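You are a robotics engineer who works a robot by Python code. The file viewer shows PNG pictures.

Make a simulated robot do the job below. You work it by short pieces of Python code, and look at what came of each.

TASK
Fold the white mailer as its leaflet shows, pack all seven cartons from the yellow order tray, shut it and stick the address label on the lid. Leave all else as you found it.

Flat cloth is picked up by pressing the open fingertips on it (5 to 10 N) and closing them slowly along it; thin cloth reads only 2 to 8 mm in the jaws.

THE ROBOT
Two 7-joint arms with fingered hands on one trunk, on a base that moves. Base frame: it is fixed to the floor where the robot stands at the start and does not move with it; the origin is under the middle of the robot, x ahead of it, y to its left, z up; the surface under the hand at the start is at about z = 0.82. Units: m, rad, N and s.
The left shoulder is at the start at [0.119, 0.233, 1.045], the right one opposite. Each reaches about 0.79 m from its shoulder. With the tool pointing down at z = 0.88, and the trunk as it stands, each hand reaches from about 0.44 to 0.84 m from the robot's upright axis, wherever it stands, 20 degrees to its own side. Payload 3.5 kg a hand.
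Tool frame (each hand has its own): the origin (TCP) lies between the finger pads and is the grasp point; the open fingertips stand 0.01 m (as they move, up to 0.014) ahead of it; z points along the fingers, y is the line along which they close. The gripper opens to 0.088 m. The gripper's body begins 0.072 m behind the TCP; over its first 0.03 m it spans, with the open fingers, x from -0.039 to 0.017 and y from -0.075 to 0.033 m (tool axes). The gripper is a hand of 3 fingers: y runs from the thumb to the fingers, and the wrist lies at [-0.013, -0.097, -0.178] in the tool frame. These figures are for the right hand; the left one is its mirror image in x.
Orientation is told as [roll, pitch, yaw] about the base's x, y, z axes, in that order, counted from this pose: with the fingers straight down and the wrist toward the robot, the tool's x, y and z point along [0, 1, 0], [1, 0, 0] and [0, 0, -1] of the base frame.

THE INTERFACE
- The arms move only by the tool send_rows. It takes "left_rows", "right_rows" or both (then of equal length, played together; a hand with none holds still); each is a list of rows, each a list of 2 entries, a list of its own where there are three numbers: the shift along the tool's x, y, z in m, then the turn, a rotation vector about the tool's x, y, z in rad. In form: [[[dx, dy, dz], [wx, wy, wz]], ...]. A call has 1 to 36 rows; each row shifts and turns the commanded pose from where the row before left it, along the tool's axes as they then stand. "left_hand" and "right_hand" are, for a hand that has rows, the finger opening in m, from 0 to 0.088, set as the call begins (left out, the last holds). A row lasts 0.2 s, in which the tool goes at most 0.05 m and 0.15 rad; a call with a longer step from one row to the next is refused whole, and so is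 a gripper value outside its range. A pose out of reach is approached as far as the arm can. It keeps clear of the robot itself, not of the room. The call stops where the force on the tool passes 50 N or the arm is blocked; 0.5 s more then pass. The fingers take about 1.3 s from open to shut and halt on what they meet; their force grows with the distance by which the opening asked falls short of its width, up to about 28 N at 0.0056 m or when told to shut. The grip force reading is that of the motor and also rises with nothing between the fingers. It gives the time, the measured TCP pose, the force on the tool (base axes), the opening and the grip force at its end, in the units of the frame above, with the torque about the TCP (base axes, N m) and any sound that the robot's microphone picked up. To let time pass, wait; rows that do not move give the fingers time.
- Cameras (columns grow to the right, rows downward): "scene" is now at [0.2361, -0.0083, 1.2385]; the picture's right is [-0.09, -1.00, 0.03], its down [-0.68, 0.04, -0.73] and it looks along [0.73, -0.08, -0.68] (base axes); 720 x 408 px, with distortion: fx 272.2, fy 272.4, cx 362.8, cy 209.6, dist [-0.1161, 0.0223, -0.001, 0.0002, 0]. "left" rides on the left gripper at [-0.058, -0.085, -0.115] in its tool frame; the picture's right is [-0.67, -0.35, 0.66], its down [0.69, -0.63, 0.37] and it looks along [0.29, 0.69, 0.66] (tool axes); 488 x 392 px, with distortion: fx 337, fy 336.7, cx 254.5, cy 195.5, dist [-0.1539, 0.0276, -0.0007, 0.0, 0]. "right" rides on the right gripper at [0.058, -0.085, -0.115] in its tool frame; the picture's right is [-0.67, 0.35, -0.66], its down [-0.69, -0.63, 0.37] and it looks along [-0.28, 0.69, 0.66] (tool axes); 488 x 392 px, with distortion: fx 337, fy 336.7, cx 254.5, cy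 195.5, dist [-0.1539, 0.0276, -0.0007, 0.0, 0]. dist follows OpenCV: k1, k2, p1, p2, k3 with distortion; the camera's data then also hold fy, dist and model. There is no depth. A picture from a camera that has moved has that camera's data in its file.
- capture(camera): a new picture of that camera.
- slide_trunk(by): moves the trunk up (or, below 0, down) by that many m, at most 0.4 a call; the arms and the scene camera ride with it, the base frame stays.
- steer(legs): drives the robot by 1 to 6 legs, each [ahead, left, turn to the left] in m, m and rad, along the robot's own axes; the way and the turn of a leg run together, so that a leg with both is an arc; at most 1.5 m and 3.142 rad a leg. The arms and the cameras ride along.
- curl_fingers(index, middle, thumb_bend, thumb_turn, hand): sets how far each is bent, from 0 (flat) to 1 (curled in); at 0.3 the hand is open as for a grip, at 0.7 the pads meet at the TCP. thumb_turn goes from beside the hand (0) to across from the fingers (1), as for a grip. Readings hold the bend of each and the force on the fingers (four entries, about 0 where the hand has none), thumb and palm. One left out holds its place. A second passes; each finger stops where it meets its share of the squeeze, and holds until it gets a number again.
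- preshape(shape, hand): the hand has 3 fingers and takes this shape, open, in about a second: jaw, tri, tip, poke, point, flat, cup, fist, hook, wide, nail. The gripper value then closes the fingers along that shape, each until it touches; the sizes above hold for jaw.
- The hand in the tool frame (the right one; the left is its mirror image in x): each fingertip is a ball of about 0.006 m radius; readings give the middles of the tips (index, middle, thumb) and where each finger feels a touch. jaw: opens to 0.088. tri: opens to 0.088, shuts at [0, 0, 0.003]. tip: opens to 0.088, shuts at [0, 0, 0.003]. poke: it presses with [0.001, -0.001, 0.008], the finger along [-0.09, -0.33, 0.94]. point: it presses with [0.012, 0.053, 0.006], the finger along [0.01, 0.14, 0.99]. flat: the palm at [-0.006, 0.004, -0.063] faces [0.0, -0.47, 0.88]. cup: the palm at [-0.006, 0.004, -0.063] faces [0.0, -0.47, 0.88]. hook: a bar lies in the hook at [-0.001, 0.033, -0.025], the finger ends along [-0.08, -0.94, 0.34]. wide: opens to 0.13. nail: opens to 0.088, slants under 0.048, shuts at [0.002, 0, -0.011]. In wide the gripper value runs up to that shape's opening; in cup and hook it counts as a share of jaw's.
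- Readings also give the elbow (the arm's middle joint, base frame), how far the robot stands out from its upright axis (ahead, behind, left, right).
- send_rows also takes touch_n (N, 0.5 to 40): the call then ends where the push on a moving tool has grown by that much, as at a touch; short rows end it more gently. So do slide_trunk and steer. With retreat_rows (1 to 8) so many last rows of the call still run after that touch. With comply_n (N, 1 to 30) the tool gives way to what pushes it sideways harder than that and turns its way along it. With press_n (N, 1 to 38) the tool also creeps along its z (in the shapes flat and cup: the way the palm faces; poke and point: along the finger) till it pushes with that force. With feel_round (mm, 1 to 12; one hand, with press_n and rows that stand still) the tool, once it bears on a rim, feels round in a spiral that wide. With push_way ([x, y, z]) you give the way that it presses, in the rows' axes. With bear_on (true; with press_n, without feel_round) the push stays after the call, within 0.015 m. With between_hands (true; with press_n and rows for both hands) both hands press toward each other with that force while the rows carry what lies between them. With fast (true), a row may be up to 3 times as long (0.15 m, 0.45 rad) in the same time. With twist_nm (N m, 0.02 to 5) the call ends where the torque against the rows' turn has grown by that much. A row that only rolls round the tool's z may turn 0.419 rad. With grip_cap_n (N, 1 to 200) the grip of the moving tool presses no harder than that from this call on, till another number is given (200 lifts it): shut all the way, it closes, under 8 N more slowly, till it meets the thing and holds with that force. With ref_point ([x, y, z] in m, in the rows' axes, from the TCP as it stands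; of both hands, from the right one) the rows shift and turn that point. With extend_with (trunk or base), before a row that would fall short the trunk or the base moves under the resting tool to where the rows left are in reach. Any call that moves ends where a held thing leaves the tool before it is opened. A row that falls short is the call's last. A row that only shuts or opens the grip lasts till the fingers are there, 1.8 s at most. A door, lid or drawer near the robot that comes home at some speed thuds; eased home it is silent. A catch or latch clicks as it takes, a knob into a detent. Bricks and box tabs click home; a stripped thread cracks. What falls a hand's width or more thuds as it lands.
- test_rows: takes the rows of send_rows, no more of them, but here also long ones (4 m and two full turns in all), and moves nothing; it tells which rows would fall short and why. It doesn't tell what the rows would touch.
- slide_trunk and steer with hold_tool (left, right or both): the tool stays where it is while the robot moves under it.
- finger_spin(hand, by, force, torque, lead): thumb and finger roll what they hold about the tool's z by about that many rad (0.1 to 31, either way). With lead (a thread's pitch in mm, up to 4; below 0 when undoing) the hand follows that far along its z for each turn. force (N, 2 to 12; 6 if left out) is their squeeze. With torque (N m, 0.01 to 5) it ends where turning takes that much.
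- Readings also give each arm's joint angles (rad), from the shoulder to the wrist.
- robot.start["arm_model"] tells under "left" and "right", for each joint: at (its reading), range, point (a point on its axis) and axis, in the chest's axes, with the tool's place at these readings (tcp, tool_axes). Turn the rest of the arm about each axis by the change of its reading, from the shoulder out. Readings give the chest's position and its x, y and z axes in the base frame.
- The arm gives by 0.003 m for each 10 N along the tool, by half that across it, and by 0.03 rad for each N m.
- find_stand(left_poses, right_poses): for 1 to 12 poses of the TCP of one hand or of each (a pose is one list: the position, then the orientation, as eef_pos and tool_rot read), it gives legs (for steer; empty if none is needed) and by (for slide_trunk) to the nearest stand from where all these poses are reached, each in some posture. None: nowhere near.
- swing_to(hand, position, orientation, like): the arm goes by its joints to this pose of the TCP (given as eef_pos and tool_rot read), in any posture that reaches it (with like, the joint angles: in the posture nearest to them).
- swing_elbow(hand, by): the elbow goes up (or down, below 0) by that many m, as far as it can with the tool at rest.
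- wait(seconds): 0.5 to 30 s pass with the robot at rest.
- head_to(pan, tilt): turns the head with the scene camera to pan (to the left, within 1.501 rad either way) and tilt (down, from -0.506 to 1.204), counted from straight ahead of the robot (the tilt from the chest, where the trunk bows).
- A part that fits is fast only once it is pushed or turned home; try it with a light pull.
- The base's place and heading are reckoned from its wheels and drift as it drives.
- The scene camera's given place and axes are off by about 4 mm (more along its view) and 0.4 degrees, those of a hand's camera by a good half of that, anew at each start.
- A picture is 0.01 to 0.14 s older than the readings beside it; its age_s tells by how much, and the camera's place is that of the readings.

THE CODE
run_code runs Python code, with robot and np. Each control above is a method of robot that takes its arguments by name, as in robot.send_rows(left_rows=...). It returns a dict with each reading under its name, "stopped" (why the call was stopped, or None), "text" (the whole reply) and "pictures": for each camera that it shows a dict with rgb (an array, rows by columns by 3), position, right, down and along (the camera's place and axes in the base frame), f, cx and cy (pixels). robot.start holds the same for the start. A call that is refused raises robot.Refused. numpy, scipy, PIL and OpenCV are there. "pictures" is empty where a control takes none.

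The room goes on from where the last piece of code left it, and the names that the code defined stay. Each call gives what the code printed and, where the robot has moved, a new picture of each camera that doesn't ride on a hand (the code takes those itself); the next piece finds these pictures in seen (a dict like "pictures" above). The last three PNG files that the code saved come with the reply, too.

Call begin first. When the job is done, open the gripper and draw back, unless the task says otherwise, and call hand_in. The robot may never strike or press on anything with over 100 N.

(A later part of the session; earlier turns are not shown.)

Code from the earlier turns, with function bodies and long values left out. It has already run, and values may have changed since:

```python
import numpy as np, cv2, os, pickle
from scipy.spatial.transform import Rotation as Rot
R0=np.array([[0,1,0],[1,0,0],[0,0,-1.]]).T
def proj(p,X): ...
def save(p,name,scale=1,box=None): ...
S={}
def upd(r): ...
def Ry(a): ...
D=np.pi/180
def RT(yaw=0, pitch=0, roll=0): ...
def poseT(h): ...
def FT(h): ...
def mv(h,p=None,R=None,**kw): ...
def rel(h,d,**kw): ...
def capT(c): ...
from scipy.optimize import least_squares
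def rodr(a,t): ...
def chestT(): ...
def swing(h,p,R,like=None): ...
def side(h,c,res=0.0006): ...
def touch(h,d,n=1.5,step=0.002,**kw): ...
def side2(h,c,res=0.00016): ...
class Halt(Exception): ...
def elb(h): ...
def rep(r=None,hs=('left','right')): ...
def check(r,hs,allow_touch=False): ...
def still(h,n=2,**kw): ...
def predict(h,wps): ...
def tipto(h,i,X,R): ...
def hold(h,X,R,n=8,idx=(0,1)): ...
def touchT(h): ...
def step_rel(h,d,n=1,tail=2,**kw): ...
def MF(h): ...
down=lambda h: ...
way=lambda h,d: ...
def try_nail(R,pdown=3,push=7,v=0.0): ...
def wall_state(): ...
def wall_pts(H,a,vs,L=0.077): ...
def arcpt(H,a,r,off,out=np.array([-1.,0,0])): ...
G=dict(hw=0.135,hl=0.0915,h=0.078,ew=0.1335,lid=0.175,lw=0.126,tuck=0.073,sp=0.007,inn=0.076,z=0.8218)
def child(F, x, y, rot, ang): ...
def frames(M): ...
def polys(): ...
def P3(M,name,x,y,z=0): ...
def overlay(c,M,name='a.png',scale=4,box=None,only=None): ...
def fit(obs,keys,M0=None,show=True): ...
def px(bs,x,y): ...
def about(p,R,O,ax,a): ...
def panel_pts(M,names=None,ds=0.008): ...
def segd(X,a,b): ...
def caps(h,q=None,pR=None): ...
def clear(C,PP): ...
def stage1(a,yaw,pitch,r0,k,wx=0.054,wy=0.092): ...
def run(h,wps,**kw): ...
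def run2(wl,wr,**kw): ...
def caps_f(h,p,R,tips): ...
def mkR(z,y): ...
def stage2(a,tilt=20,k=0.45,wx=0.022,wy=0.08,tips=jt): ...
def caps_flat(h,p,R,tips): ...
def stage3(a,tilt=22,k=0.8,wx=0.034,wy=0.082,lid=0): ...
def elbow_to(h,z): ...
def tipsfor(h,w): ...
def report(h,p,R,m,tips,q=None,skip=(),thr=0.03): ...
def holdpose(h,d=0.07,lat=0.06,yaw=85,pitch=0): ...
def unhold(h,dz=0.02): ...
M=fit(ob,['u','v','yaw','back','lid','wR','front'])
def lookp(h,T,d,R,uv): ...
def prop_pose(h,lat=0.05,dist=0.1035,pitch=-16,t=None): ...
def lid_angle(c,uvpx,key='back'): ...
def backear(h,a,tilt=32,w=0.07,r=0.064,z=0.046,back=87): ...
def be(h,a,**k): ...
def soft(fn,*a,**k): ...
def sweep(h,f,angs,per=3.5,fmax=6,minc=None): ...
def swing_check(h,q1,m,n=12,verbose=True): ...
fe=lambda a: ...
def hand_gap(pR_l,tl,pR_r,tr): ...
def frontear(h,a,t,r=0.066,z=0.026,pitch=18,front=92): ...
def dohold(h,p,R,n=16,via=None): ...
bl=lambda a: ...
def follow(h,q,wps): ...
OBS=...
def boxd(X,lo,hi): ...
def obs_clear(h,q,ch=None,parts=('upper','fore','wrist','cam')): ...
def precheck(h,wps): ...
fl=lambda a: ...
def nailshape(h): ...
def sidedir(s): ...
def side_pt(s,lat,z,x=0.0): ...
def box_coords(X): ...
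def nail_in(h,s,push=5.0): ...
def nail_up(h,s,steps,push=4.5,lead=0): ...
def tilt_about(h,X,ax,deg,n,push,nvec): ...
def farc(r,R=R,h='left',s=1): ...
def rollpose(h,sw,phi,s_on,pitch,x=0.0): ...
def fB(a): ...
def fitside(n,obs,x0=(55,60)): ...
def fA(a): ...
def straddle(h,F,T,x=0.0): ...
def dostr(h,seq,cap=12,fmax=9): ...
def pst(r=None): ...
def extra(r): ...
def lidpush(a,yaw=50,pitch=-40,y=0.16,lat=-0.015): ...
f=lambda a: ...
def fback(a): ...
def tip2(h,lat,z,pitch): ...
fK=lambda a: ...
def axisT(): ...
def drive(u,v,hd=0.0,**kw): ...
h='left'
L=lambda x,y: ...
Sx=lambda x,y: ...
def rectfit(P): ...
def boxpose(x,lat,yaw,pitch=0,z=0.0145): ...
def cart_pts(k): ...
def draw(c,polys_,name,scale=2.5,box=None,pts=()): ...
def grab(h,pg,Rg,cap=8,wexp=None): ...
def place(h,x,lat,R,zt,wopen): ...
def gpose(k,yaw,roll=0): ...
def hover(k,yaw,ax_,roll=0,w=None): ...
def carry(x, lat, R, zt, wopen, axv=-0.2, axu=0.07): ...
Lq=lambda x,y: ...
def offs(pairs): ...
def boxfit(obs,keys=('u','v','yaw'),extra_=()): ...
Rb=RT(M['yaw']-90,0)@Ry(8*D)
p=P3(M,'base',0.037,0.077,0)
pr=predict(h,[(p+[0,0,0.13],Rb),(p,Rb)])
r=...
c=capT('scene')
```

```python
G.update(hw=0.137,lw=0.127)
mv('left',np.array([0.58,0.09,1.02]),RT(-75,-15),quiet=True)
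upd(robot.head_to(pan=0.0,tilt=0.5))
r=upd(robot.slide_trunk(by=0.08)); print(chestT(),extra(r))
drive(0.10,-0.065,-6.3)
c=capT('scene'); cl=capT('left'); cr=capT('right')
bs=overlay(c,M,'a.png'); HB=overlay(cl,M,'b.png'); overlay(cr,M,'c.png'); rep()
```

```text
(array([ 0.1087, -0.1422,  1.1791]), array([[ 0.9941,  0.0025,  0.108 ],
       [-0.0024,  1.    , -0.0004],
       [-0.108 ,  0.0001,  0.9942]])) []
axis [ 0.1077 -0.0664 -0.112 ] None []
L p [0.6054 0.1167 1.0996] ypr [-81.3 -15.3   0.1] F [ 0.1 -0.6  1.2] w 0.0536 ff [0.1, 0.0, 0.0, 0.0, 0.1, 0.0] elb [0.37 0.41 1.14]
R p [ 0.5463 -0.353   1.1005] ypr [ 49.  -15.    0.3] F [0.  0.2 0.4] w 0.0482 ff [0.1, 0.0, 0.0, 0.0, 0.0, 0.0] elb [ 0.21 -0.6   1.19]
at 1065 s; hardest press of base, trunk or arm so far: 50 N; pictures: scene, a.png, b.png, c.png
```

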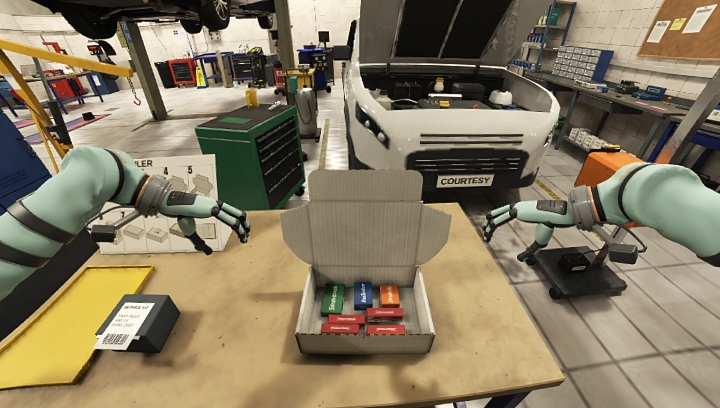

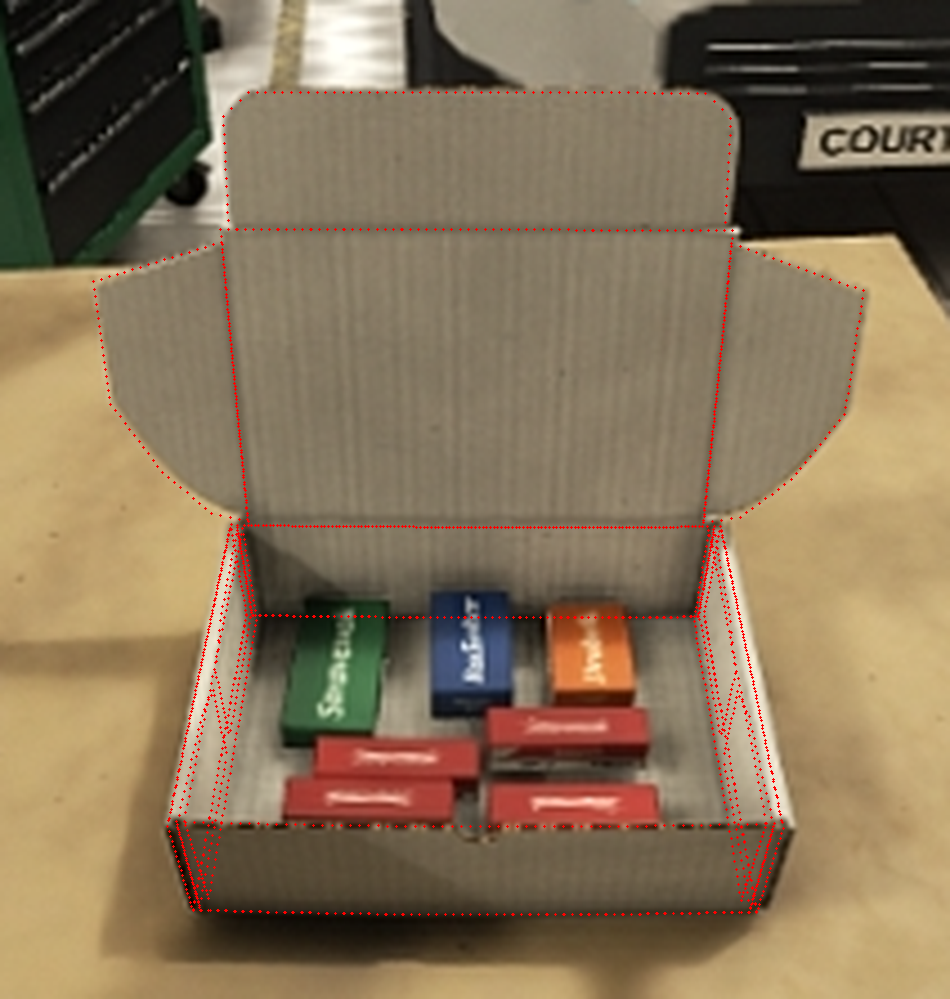

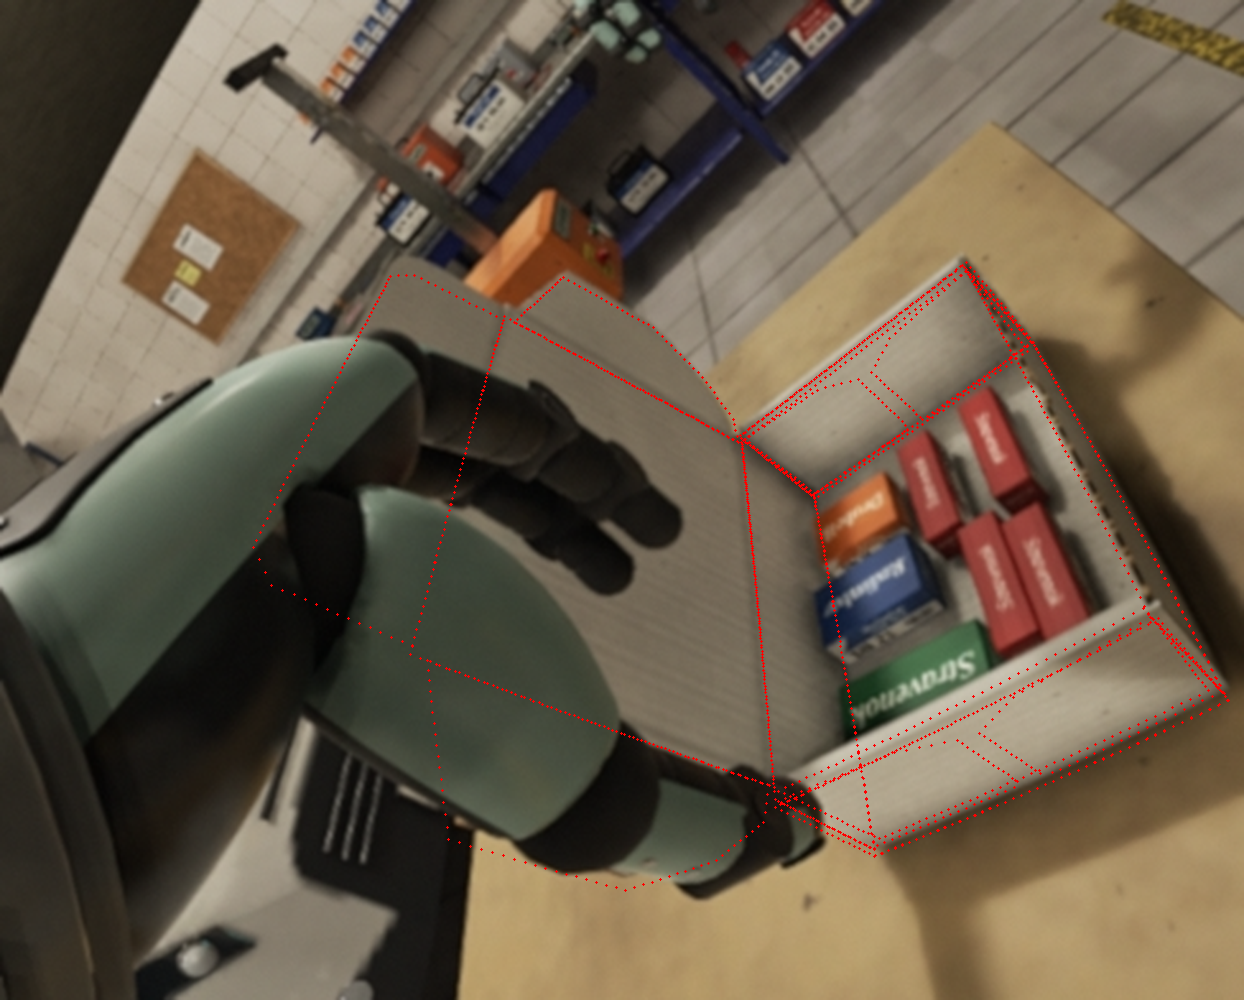

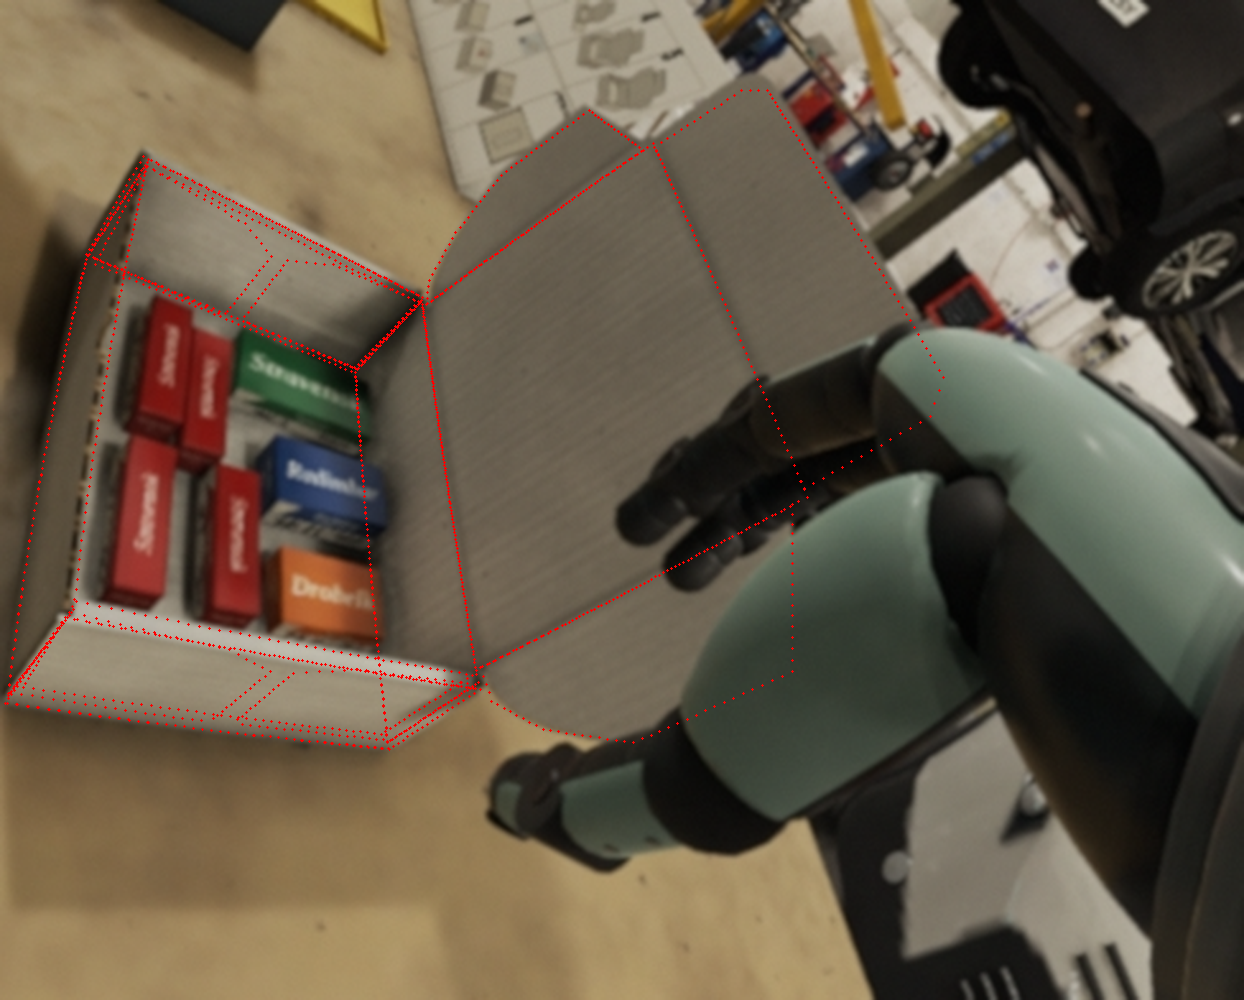

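```python
ob=[(c,'tf',1,px(bs,166,823)),(c,'tf',-1,px(bs,797,829)),(c,'bf',1,px(bs,191,911)),(c,'bf',-1,px(bs,766,912)),(c,'tb',1,px(bs,229,517)),(c,'tb',-1,px(bs,727,519)),(c,'lc',1,px(bs,217,228)),(c,'lc',-1,px(bs,740,229)),
(c,'wt',1,px(bs,93,282)),(c,'wt',-1,px(bs,868,291)),
(cl,'tf',-1,px(HB,964,256)),(cl,'tf',1,px(HB,1160,604)),(cl,'bf',1,px(HB,1226,682)),(cl,'bb',1,px(HB,876,846)),(cl,'wt',-1,px(HB,567,270)),(cl,'tb',-1,px(HB,741,428)),
(cr,'tf',1,px(HB,142,151)),(cr,'tf',-1,px(HB,66,617)),(cr,'bf',-1,px(HB,6,697)),(cr,'bb',-1,px(HB,391,748)),(cr,'wt',1,px(HB,588,108)),(cr,'lc',1,px(HB,648,143)),(cr,'tb',-1,px(HB,484,690))]
def mdl(x):
    return dict(M,u=x[0],v=x[1],yaw=x[2],lid=x[3],wL=x[4],wR=x[5])
def pt(x,k,s):
    m=mdl(x); ht,hb,hl,hh,ll,lw=x[6:12]
    if k in('tf','tb','bf','bb'): return P3(m,'base',(-1 if k[1]=='f' else 1)*hl,s*(ht if k[0]=='t' else hb),hh if k[0]=='t' else -0.001)
    if k=='lc': return P3(m,'lid',ll,s*lw,0)
    return P3(m,'wL' if s>0 else 'wR',0.068,-s*0.150,0)
res=lambda x:np.concatenate([proj(cc,pt(x,k,s))-np.array(uv) for cc,k,s,uv in ob])
r_=least_squares(res,[M['u'],M['v'],M['yaw'],M['lid'],0,7,0.14,0.138,0.0925,0.079,0.179,0.128],x_scale=[.01,.01,1,1,1,1]+[.01]*6); print(r_.x.round(4),np.abs(res(r_.x)).max())
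M.update(mdl(r_.x))
h='right'
def tuckpose(a,lead,r=0.04,lat=-0.02,a0=None):
    m=dict(M,tuck=a); 
    if a0 is not None: m['lid']=a0
    X=P3(m,'tuck',r,lat,0); R=RT(M['yaw'],-(m['lid']+m['back']-90+a+lead),0)
    return X-R@np.array([0,0,0.003]),R,m
p,R,_=tuckpose(0,10)
wps=[(poseT(h)[0]+[0,0,0.06],poseT(h)[1]),(p-R[:,2]*0.06,R),(p,R)]+[tuckpose(a,l)[:2] for a,l in((5,45),(40,35),(70,10),(95,-10))]
ms=[M,M,M]+[tuckpose(a,l)[2] for a,l in((5,45),(40,35),(70,10),(95,-10))]
for k in range(1,len(wps)+1):
    pr=predict(h,wps[:k]); print(wps[k-1][0],pr,report(h,*wps[k-1],ms[k-1],tipsfor(h,0.002),pr['q'],thr=0.02))
```

```text
[  0.6256  -0.1239  -6.0453 -11.192    1.4969  12.7762   0.1375   0.1335   0.0924   0.0819   0.1779   0.1302] 3.02430169507511
[ 0.5463 -0.353   1.1605] {'elb': array([ 0.23, -0.59,  1.21]), 'zmin': np.float64(1.199), 'margin': 0.53, 'err': np.float64(0.0), 'q': array([ 0.99,  1.5 , -0.46,  1.92,  2.33, -1.2 ,  0.04])} {}
[ 0.7581 -0.1581  1.1776] {'elb': array([ 0.43, -0.32,  1.28]), 'zmin': np.float64(1.199), 'margin': 0.53, 'err': np.float64(0.0), 'q': array([ 1.91,  0.44, -1.17,  0.81,  1.74, -1.67,  1.28])} {}
[ 0.7568 -0.1579  1.1176] {'elb': array([ 0.44, -0.34,  1.25]), 'zmin': np.float64(1.199), 'margin': 0.53, 'err': np.float64(0.0), 'q': array([ 1.81,  0.47, -1.22,  0.96,  1.65, -1.58,  1.36])} {'idx': (0.001, 'tuck'), 'mid': (0.001, 'tuck'), 'tht': (0.003, 'tuck')}
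[ 0.7515 -0.1574  1.1175] {'elb': array([ 0.43, -0.4 ,  1.23]), 'zmin': np.float64(1.199), 'margin': 0.53, 'err': np.float64(0.0), 'q': array([ 1.69,  0.67, -1.4 ,  1.62,  0.77, -1.5 ,  2.05])} {'idx': (-0.005, 'tuck'), 'mid': (-0.004, 'tuck'), 'tht': (0.001, 'tuck')}
[ 0.7272 -0.1548  1.1118] {'elb': array([ 0.43, -0.41,  1.18]), 'zmin': np.float64(1.175), 'margin': 0.53, 'err': np.float64(0.0), 'q': array([ 1.54,  0.64, -1.5 ,  1.75,  0.26, -1.78,  2.39])} {'idx': (-0.006, 'tuck'), 'mid': (-0.004, 'tuck'), 'tht': (0.001, 'tuck')}
[ 0.7123 -0.1532  1.0972] {'elb': array([ 0.43, -0.41,  1.15]), 'zmin': np.float64(1.154), 'margin': 0.53, 'err': np.float64(0.0), 'q': array([ 1.47,  0.62, -1.52,  1.76,  0.15, -1.88,  2.46])} {'idx': (0.001, 'tuck'), 'mid': (0.001, 'tuck'), 'tht': (0.003, 'tuck')}
[ 0.7067 -0.1526  1.0805] {'elb': array([ 0.42, -0.4 ,  1.13]), 'zmin': np.float64(1.133), 'margin': 0.47, 'err': np.float64(0.0), 'q': array([ 1.42,  0.58, -1.56,  1.72,  0.03, -1.93,  2.54])} {'idx': (0.0, 'tuck'), 'mid': (0.001, 'tuck'), 'thb': (0.017, 'tuck'), 'tht': (0.004, 'tuck')}
at 1065 s; hardest press of base, trunk or arm so far: 50 N; pictures: none, as the robot has not moved
```

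```python
mv('left',np.array([0.60,0.13,1.14]),RT(-58,-10),quiet=True)
run(h,wps[:2],w=0.05)
mv(h,*wps[2],step=0.01,touch_n=3)
c=capT('scene'); cl=capT('left'); cr=capT('right')
bs=overlay(c,M,'a.png'); HB=overlay(cl,M,'b.png'); overlay(cr,M,'c.png')
```

```text
R p [ 0.759  -0.1591  1.1774] ypr [-5.8  1.   0. ] F [ 0.3  1.2 -0.3] w 0.0482 ff [0.1, 0.0, 0.1, 0.0, 0.0, 0.1] elb [ 0.44 -0.32  1.28]
R p [ 0.7548 -0.1554  1.1188] ypr [-6.4  1.4 -0.2] F [0.  0.4 0.6] w 0.0482 ff [0.0, 0.0, 0.1, 0.0, 0.1, 0.0] elb [ 0.44 -0.34  1.25]
at 1072 s; hardest press of base, trunk or arm so far: 50 N; pictures: scene, a.png, b.png, c.png
```

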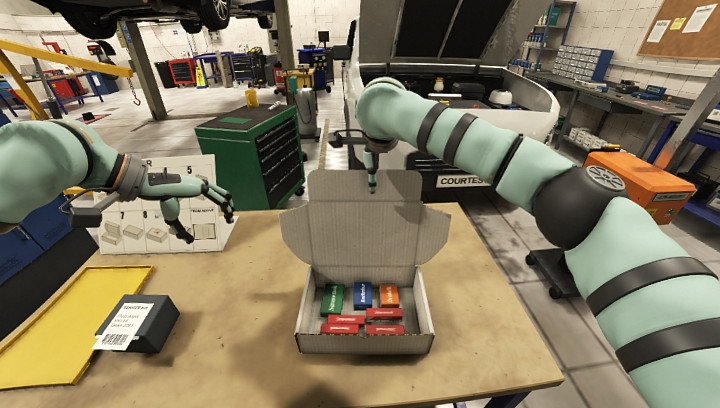

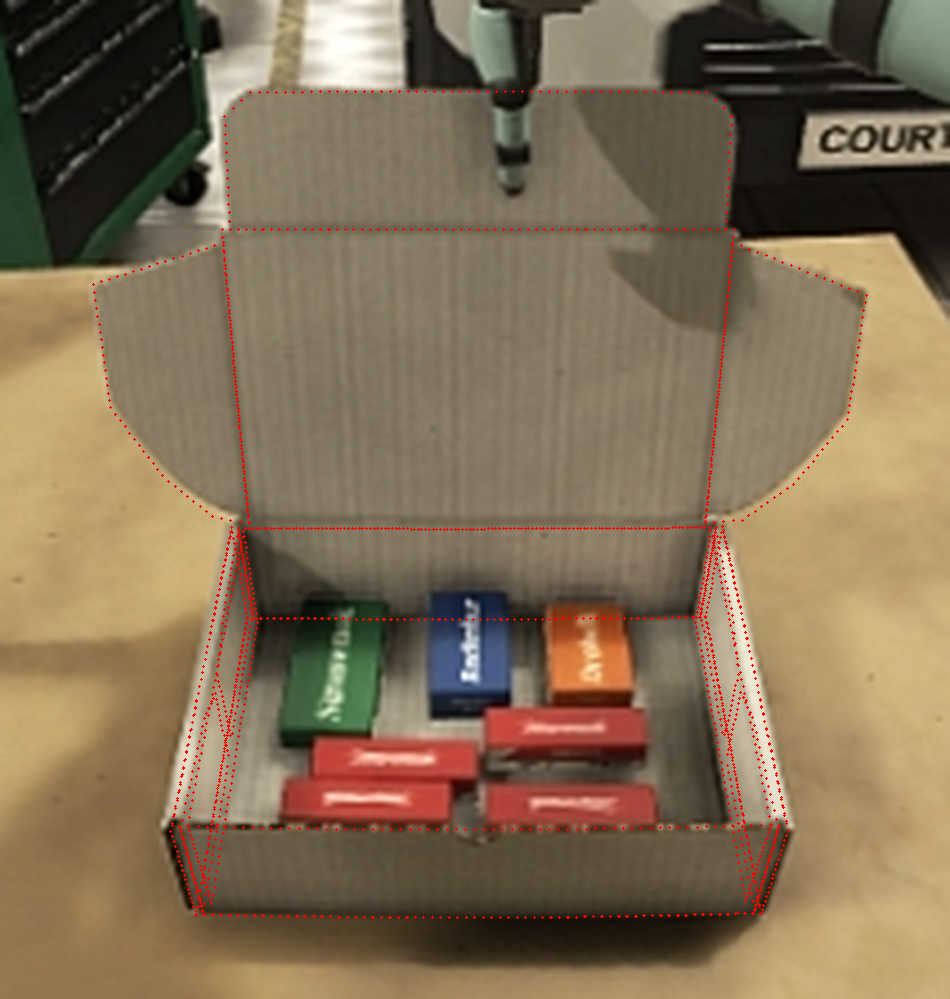

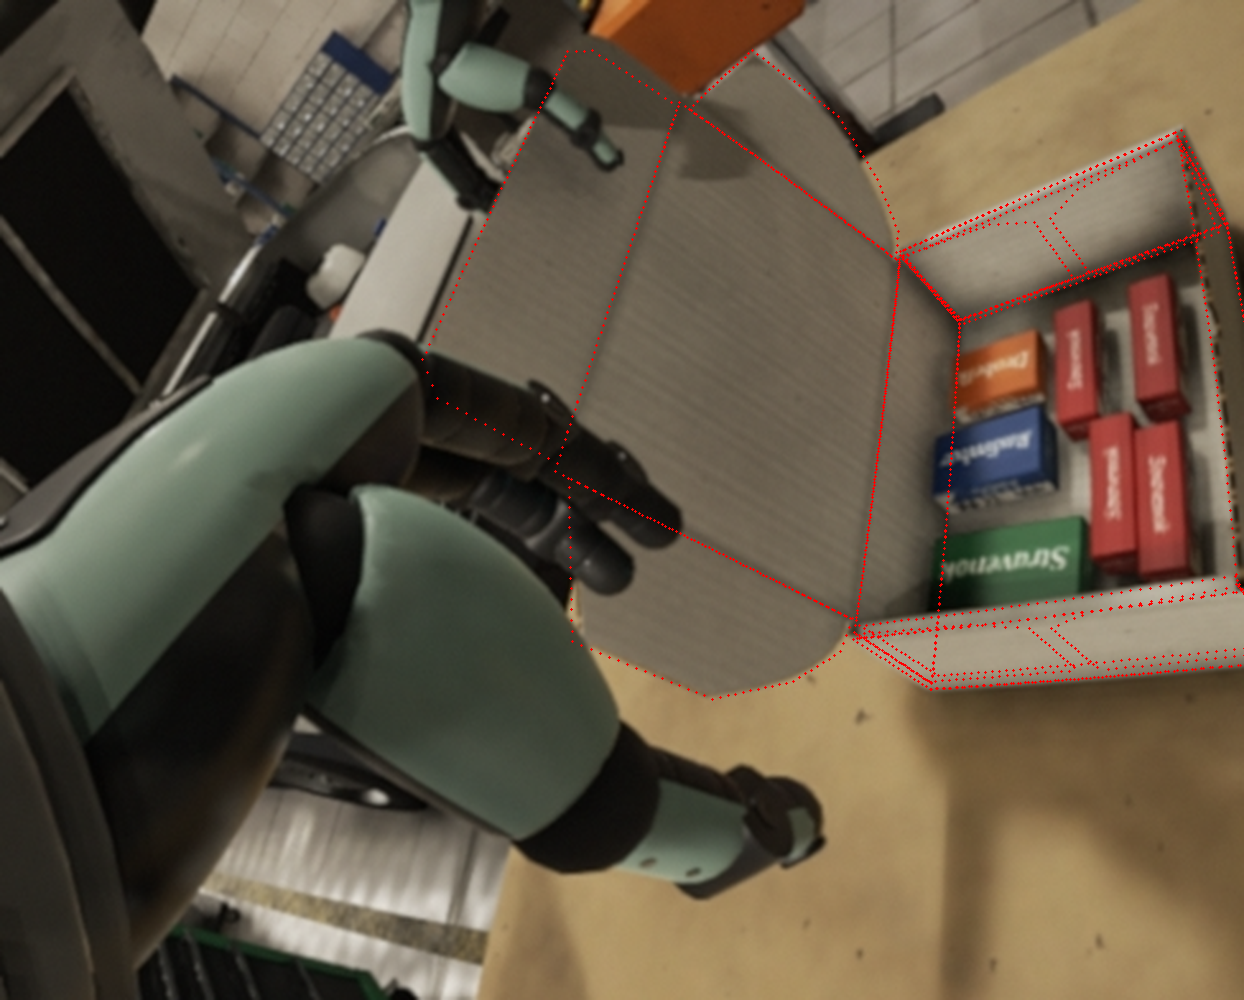

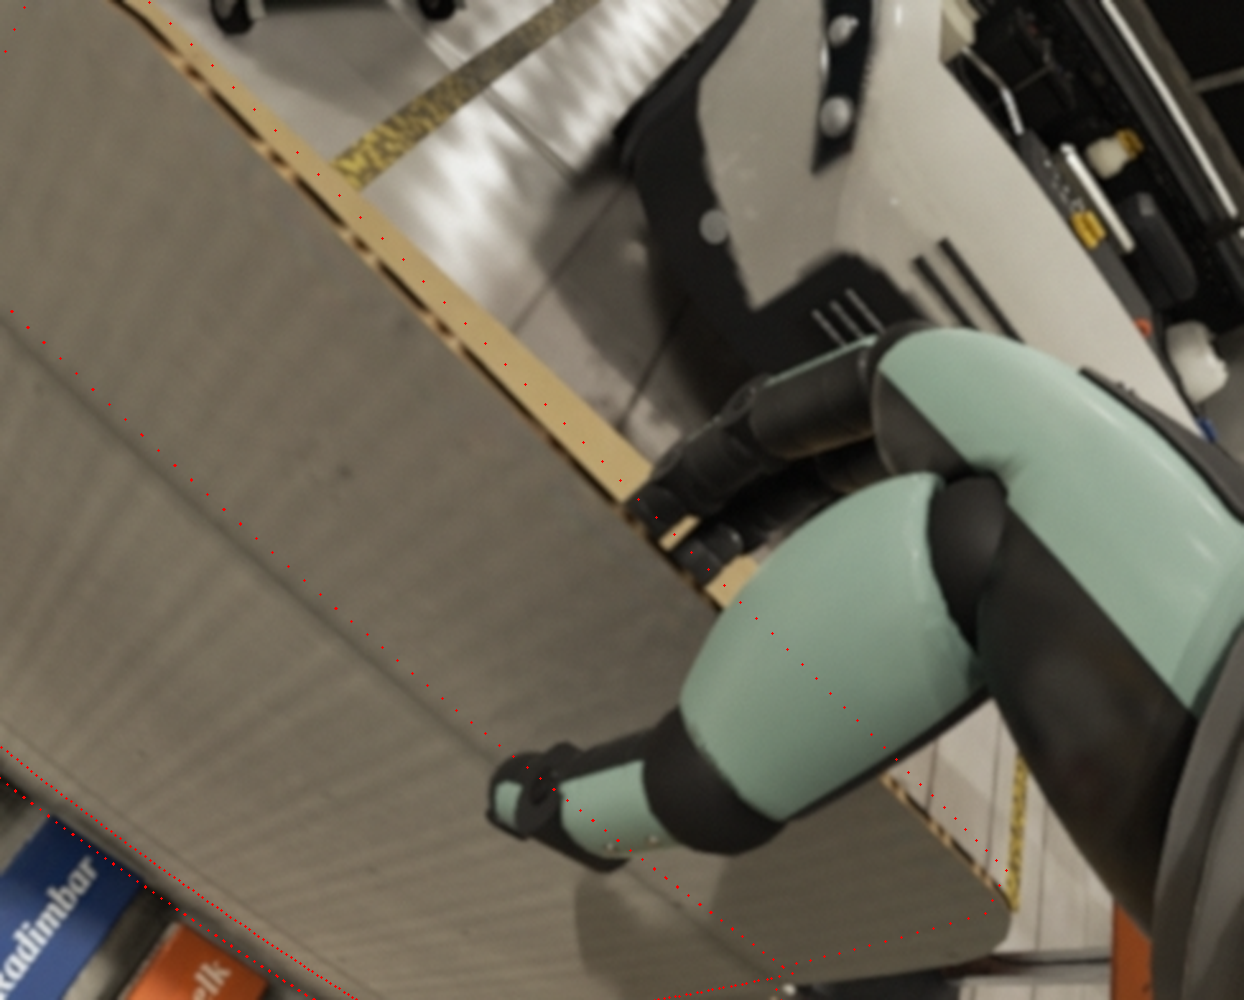

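```python
M['lid']=-10.2
mv(h,*tuckpose(0,10)[:2],step=0.005,quiet=True)
r=still(h,6,right_hand=0.0,grip_cap_n=22); rep(r,(h,))
def ftk(a): return tuckpose(max(a,0),np.interp(a,[-20,0,10,40,70,95],[10,35,45,35,10,-8]))
def fitlid(obs,keys=('lid','tuck')): return boxfit(obs,keys)
for a0,a1 in((-20,-8),(-8,0),(0,10),(10,20),(20,30),(30,40)):
    A=np.linspace(a0,a1,5)[1:]
    r=soft(run,h,[ftk(a)[:2] for a in A],quiet=True,rstep=0.08); F=FT(h)
    print(a1,F.round(1),S['right_finger forces'],S['right_gripper_width'],np.round(S['right_torque'],2))
    if np.linalg.norm(F)>22: break
c=capT('scene'); cl=capT('left'); m=dict(M,tuck=a1)
bs=overlay(c,m,'a.png'); HB=overlay(cl,m,'b.png')
```

```text
R p [ 0.7532 -0.1572  1.1179] ypr [-5.9  0.3  0.3] F [ 0.3  1.2 -0.7] w 0.0004 ff [14.8, 7.4, 0.1, 0.0, 22.4, 0.0] elb [ 0.44 -0.34  1.25]
   >> left_mean force: [-0.01, 0.06, 0.23]
   >> right_mean force: [-0.15, 0.06, 0.03]
   >> right_touch: [[0.0049, -0.0012, 0.0033], [-0.0107, -0.0019, 0.0024], [0.0, -0.0049, 0.0024]]
-8 [-1.1 -1.3  1.9] [18.3, 6.9, 0.0, 0.1, 26.3, 0.1] 0.0004 [ 0.12  0.2  -0.04]
0 [-1.4 -0.2  3.2] [19.8, 6.8, 0.1, 0.1, 27.8, 0.1] 0.0004 [ 0.18  0.32 -0.04]
10 [-1.3  0.1  1.2] [19.0, 7.9, 0.0, 0.0, 27.4, 0.0] 0.0004 [ 0.21  0.28 -0.01]
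20 [-0.   0.3  0.8] [18.1, 7.2, 0.0, 0.0, 26.5, 0.0] 0.0004 [0.2  0.28 0.02]
30 [ 0.6 -0.1 -0.1] [17.9, 7.1, 0.1, 0.0, 26.6, 0.1] 0.0004 [ 0.21  0.26 -0.01]
40 [-0.   0.9 -0.6] [18.5, 7.0, 0.0, 0.0, 27.0, 0.0] 0.0004 [0.25 0.23 0.06]
at 1085 s; hardest press of base, trunk or arm so far: 50 N; pictures: scene, a.png, b.png
```

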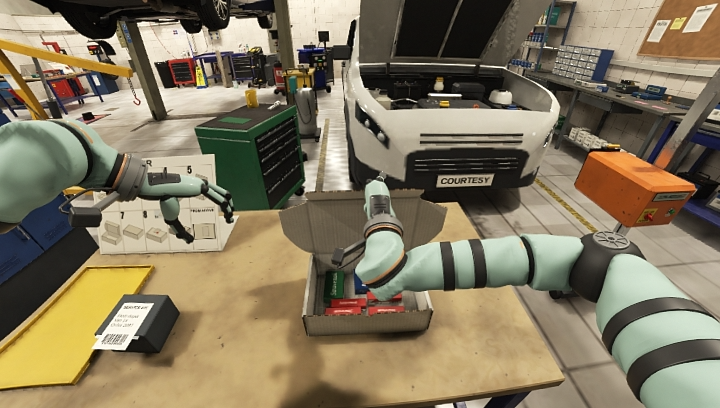

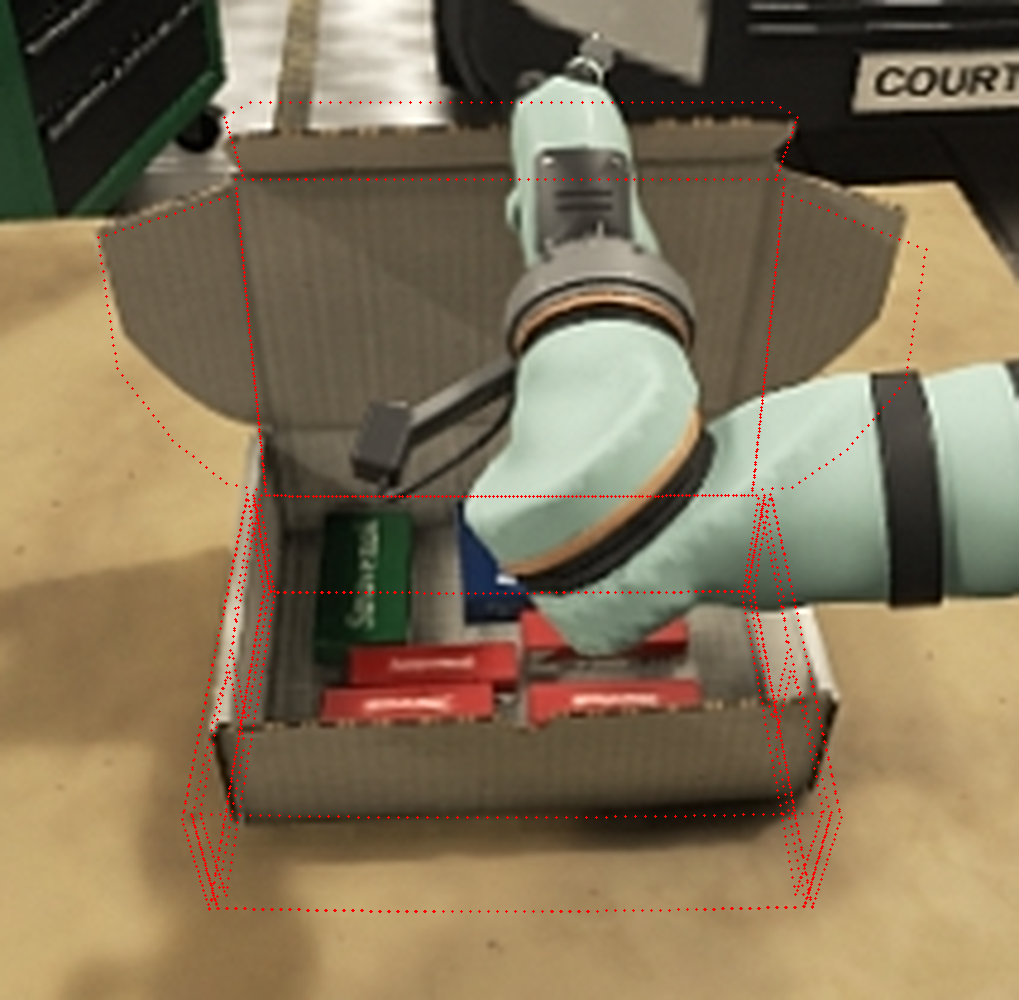

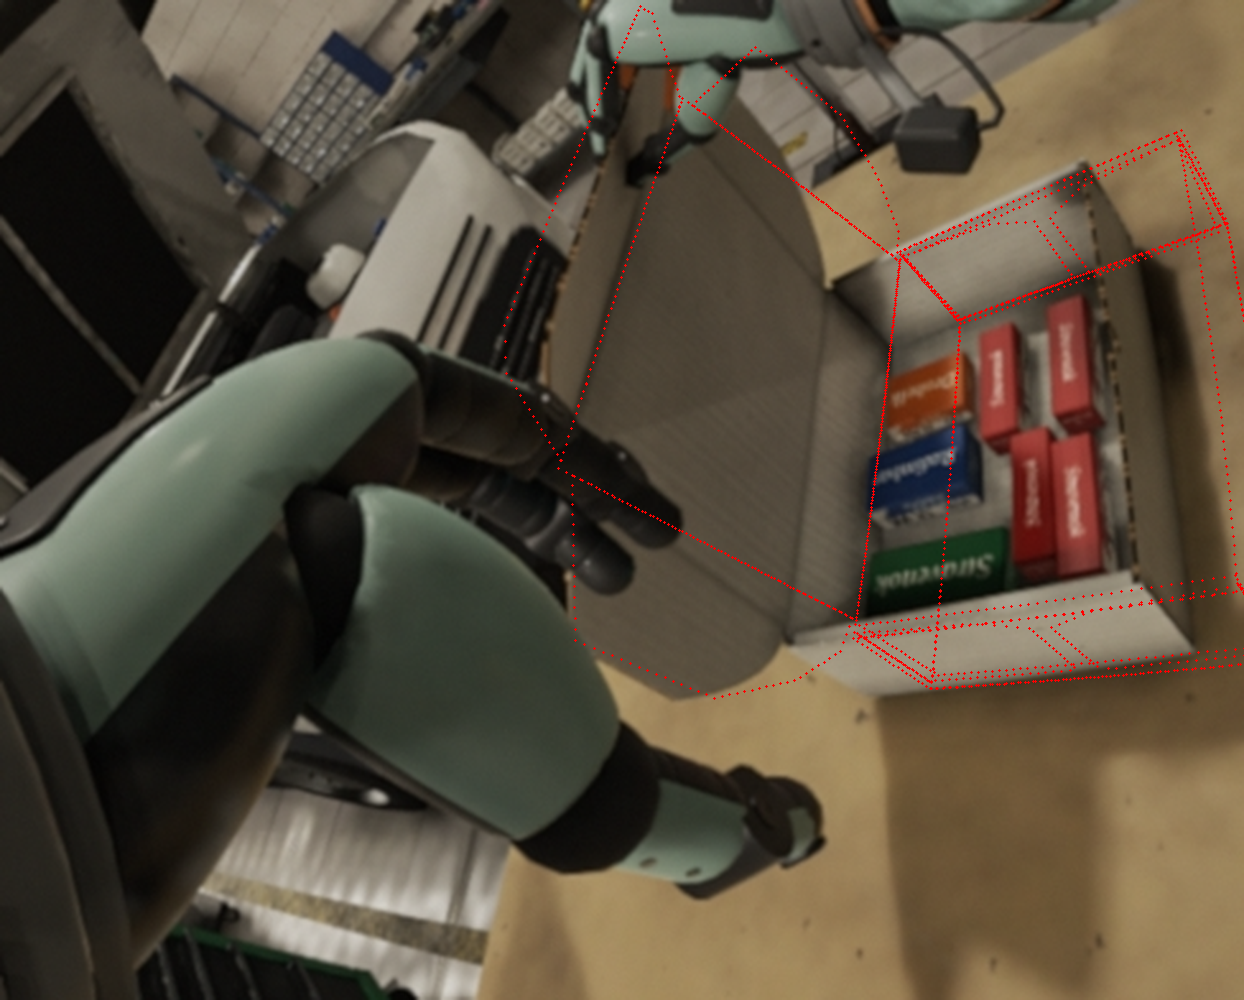

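```python
def B(k,s):
    return {'tf':(-0.0924,s*0.138,0.081),'tb':(0.0924,s*0.138,0.081),'bf':(-0.0924,s*0.135,-0.001),'bb':(0.0924,s*0.135,-0.001)}[k]
obs=[(c,'base',B('tf',1),px(bs,212,730)),(c,'base',B('tf',-1),px(bs,840,693)),(c,'base',B('bf',1),px(bs,234,817)),(c,'base',B('bf',-1),px(bs,812,789)),(c,'base',B('tb',1),px(bs,250,425)),
(cl,'base',B('tf',-1),px(HB,1085,160)),(cl,'base',B('tf',1),px(HB,1137,585)),(cl,'base',B('bf',1),px(HB,1194,650)),(cl,'base',B('bb',1),px(HB,876,697)),(cl,'base',B('tb',1),px(HB,787,643)),
(c,'lid',(0.178,0.128,0),px(bs,234,177)),(c,'lid',(0.178,-0.128,0),px(bs,780,162)),(c,'wL',(0.068,-0.150,0),px(bs,103,233)),(c,'wR',(0.068,0.150,0),px(bs,906,208)),
(c,'tuck',(0.069,0.112,0),px(bs,240,137)),(c,'tuck',(0.069,-0.112,0),px(bs,785,121)),(cl,'wL',(0.068,-0.078,0),px(HB,675,699))]
M0=dict(M); M.update(u=0.68,lid=10,tuck=45)
m=boxfit(obs,('u','v','yaw','lid','tuck')); M.update(m)
o,Rr=frames(M)['tuck']; p,R=poseT(h); print('tcp in tuck frame',(p+R[:,2]*0.003-o)@Rr,'pitch',Rot.from_matrix(R@R0.T).as_euler('xyz')/D)
```

```text
{'u': np.float64(0.6739), 'v': np.float64(-0.1323), 'yaw': np.float64(-2.9404), 'lid': np.float64(2.1483), 'tuck': np.float64(44.0228)} [ 0.5 -0.  -0.6  1.2  2.3  2.2 -1.8  1.9  0.7  2.  -1.1 -1.3 -0.4 -0.  -0.1 -0.6 -2.6 -2.  -0.8  1.6 -0.6 -1.  -0.6 -1.3 -1.1 -1.3  0.6  2.1  0.5 -0.  -0.9
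  0.1  1.4  0.8]
tcp in tuck frame [ 0.0432 -0.0182 -0.0016] pitch [  0.     -64.6869  -5.8442]
at 1085 s; hardest press of base, trunk or arm so far: 50 N; pictures: none, as the robot has not moved
```

```python
r=soft(still,h,3,right_hand=0.0,grip_cap_n=11); rep(None,(h,))
def ftk(a): return tuckpose(a,np.interp(a,[44,60,80,96],[17,8,-7,-18]),r=0.043,lat=-0.018,a0=np.interp(a,[44,96],[2,0]))
wps=[ftk(a)[:2] for a in(50,70,96)]; pr=predict(h,wps); print(pr,report(h,*wps[-1],ftk(96)[2],tipsfor(h,0.002),pr['q'],thr=0.04))
for a0,a1 in((44,55),(55,68),(68,82),(82,96)):
    A=np.linspace(a0,a1,5)[1:]
    r=soft(run,h,[ftk(a)[:2] for a in A],quiet=True,rstep=0.08); F=FT(h)
    print(a1,F.round(1),S['right_finger forces'],S['right_gripper_width'],np.round(S['right_torque'],2))
    if np.linalg.norm(F)>15: break
c=capT('scene'); cl=capT('left'); m=ftk(a1)[2]
bs=overlay(c,m,'a.png'); HB=overlay(cl,m,'b.png')
```

```text
R p [ 0.725  -0.1531  1.111 ] ypr [ -5.8 -64.7  -0.1] F [-0.2  1.  -0.6] w 0.0004 ff [12.6, 2.4, 0.1, 0.0, 16.5, 0.0] elb [ 0.43 -0.41  1.16]
{'elb': array([ 0.42, -0.4 ,  1.12]), 'zmin': np.float64(1.121), 'margin': 0.44, 'err': np.float64(0.0), 'q': array([ 1.39,  0.57, -1.57,  1.63, -0.14, -1.83,  2.56])} {'palm': (0.033, 'tuck'), 'idx': (0.001, 'tuck'), 'mid': (0.001, 'tuck'), 'thb': (0.016, 'tuck'), 'tht': (0.002, 'tuck')}
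55 [-1.  -0.8  4.2] [10.5, 3.9, 0.1, 0.0, 11.3, 0.0] 0.0004 [ 0.07  0.18 -0.02]
68 [-2.6 -1.8  8. ] [12.1, 5.7, 0.0, 0.0, 11.8, 0.1] 0.0004 [0.04 0.02 0.  ]
82 [-2.3 -3.8  8.3] [15.0, 5.3, 0.0, 0.1, 12.3, 0.0] 0.0004 [ 0.08 -0.08 -0.03]
96 [-2.2 -3.2 11.5] [15.1, 8.0, 0.0, 0.1, 11.4, 0.0] 0.0004 [-0.07 -0.21  0.01]
at 1091 s; hardest press of base, trunk or arm so far: 50 N; pictures: scene, a.png, b.png
```

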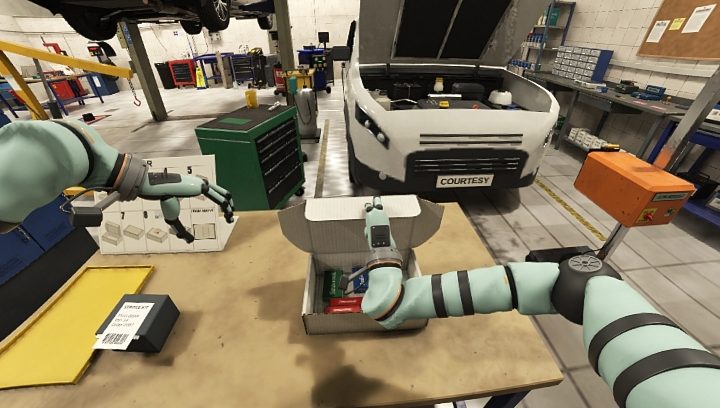

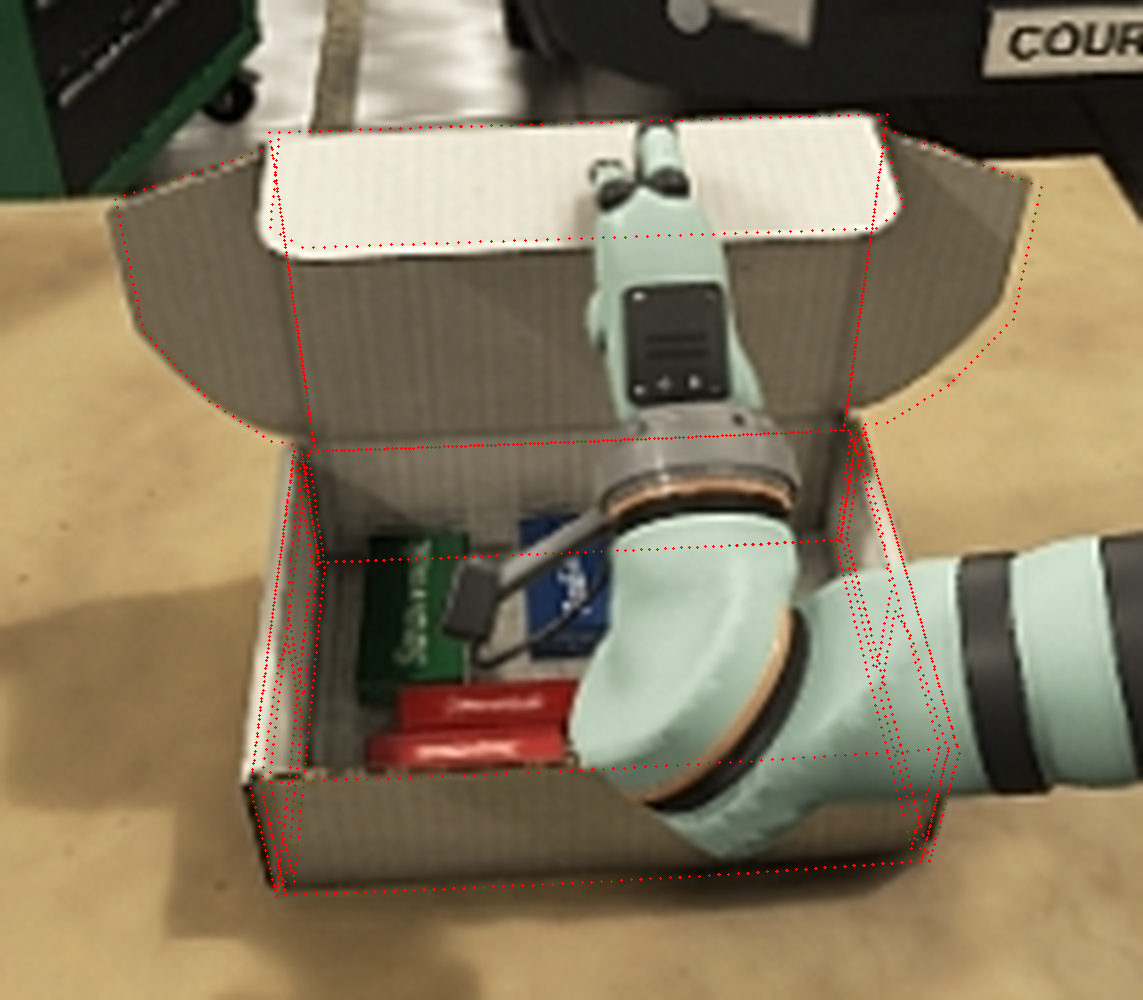

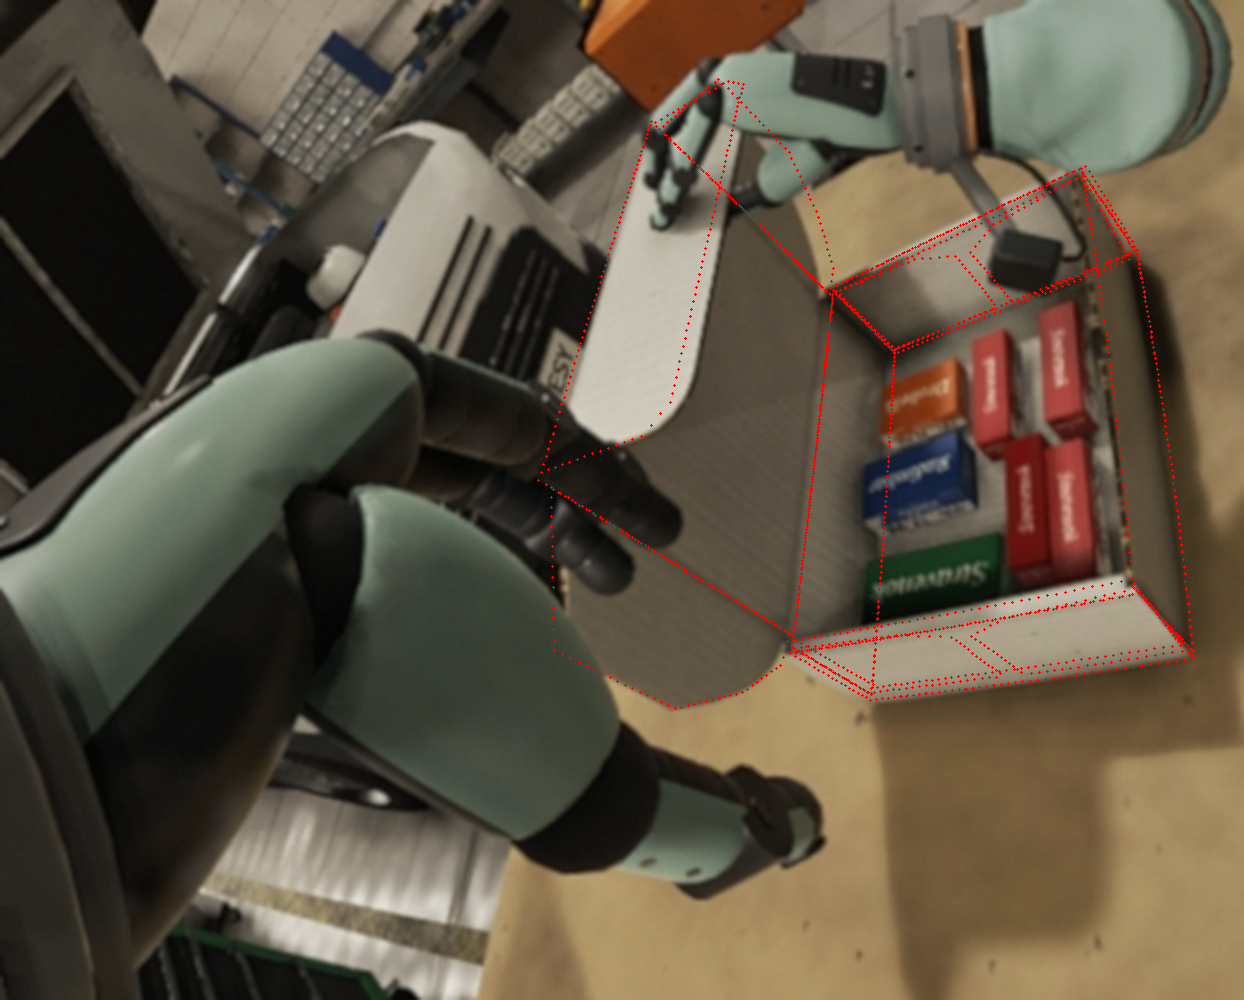

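```python
def ftb(a): return tuckpose(a,np.interp(a,[64,96],[0,-18]),r=0.043,lat=-0.018,a0=np.interp(a,[64,96],[-3,0]))
r=soft(run,h,[ftb(a)[:2] for a in np.linspace(92,66,7)],quiet=True,rstep=0.08); rep(None,(h,))
r=soft(still,h,5,right_hand=0.045,grip_cap_n=200); rep(None,(h,))
p,R=poseT(h); soft(mv,h,p-R[:,2]*0.06,R,step=0.015)
pr=predict(h,[(np.array([0.56,-0.30,1.10]),RT(40,-20))]); print(pr)
mv(h,np.array([0.56,-0.30,1.10]),RT(40,-20))
c=capT('scene'); cl=capT('left'); cr=capT('right'); m=dict(M,lid=-6,tuck=63)
bs=overlay(c,m,'a.png'); HB=overlay(cl,m,'b.png'); overlay(cr,m,'c.png')
```

```text
R p [ 0.7346 -0.152   1.0944] ypr [ -1.9 -61.7  -0.9] F [-1.3 -1.2  3. ] w 0.0004 ff [8.8, 5.2, 0.0, 0.0, 11.4, 0.1] elb [ 0.43 -0.41  1.17]
R p [ 0.7351 -0.151   1.0921] ypr [ -2.1 -61.5  -0.9] F [0.8 0.5 1. ] w 0.0451 ff [0.0, 0.0, 0.0, 0.0, 0.0, 0.1] elb [ 0.43 -0.41  1.17]
R p [ 0.682  -0.148   1.1202] ypr [ -2.1 -61.5  -0.6] F [-0.5 -0.2 -0.1] w 0.0453 ff [0.1, 0.1, 0.0, 0.0, 0.1, 0.1] elb [ 0.42 -0.43  1.17]
{'elb': array([ 0.23, -0.51,  1.4 ]), 'zmin': np.float64(1.2), 'margin': 0.01, 'err': np.float64(0.0903), 'q': array([ 2.63,  1.35, -2.56,  2.15,  0.98,  0.13,  0.95])}
R p [ 0.5599 -0.2997  1.0992] ypr [ 39.9 -20.    0.1] F [-0.4  0.1 -0.4] w 0.0453 ff [0.1, 0.0, 0.0, 0.0, 0.0, 0.0] elb [ 0.24 -0.59  1.17]
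at 1100 s; hardest press of base, trunk or arm so far: 50 N; pictures: scene, a.png, b.png, c.png
```

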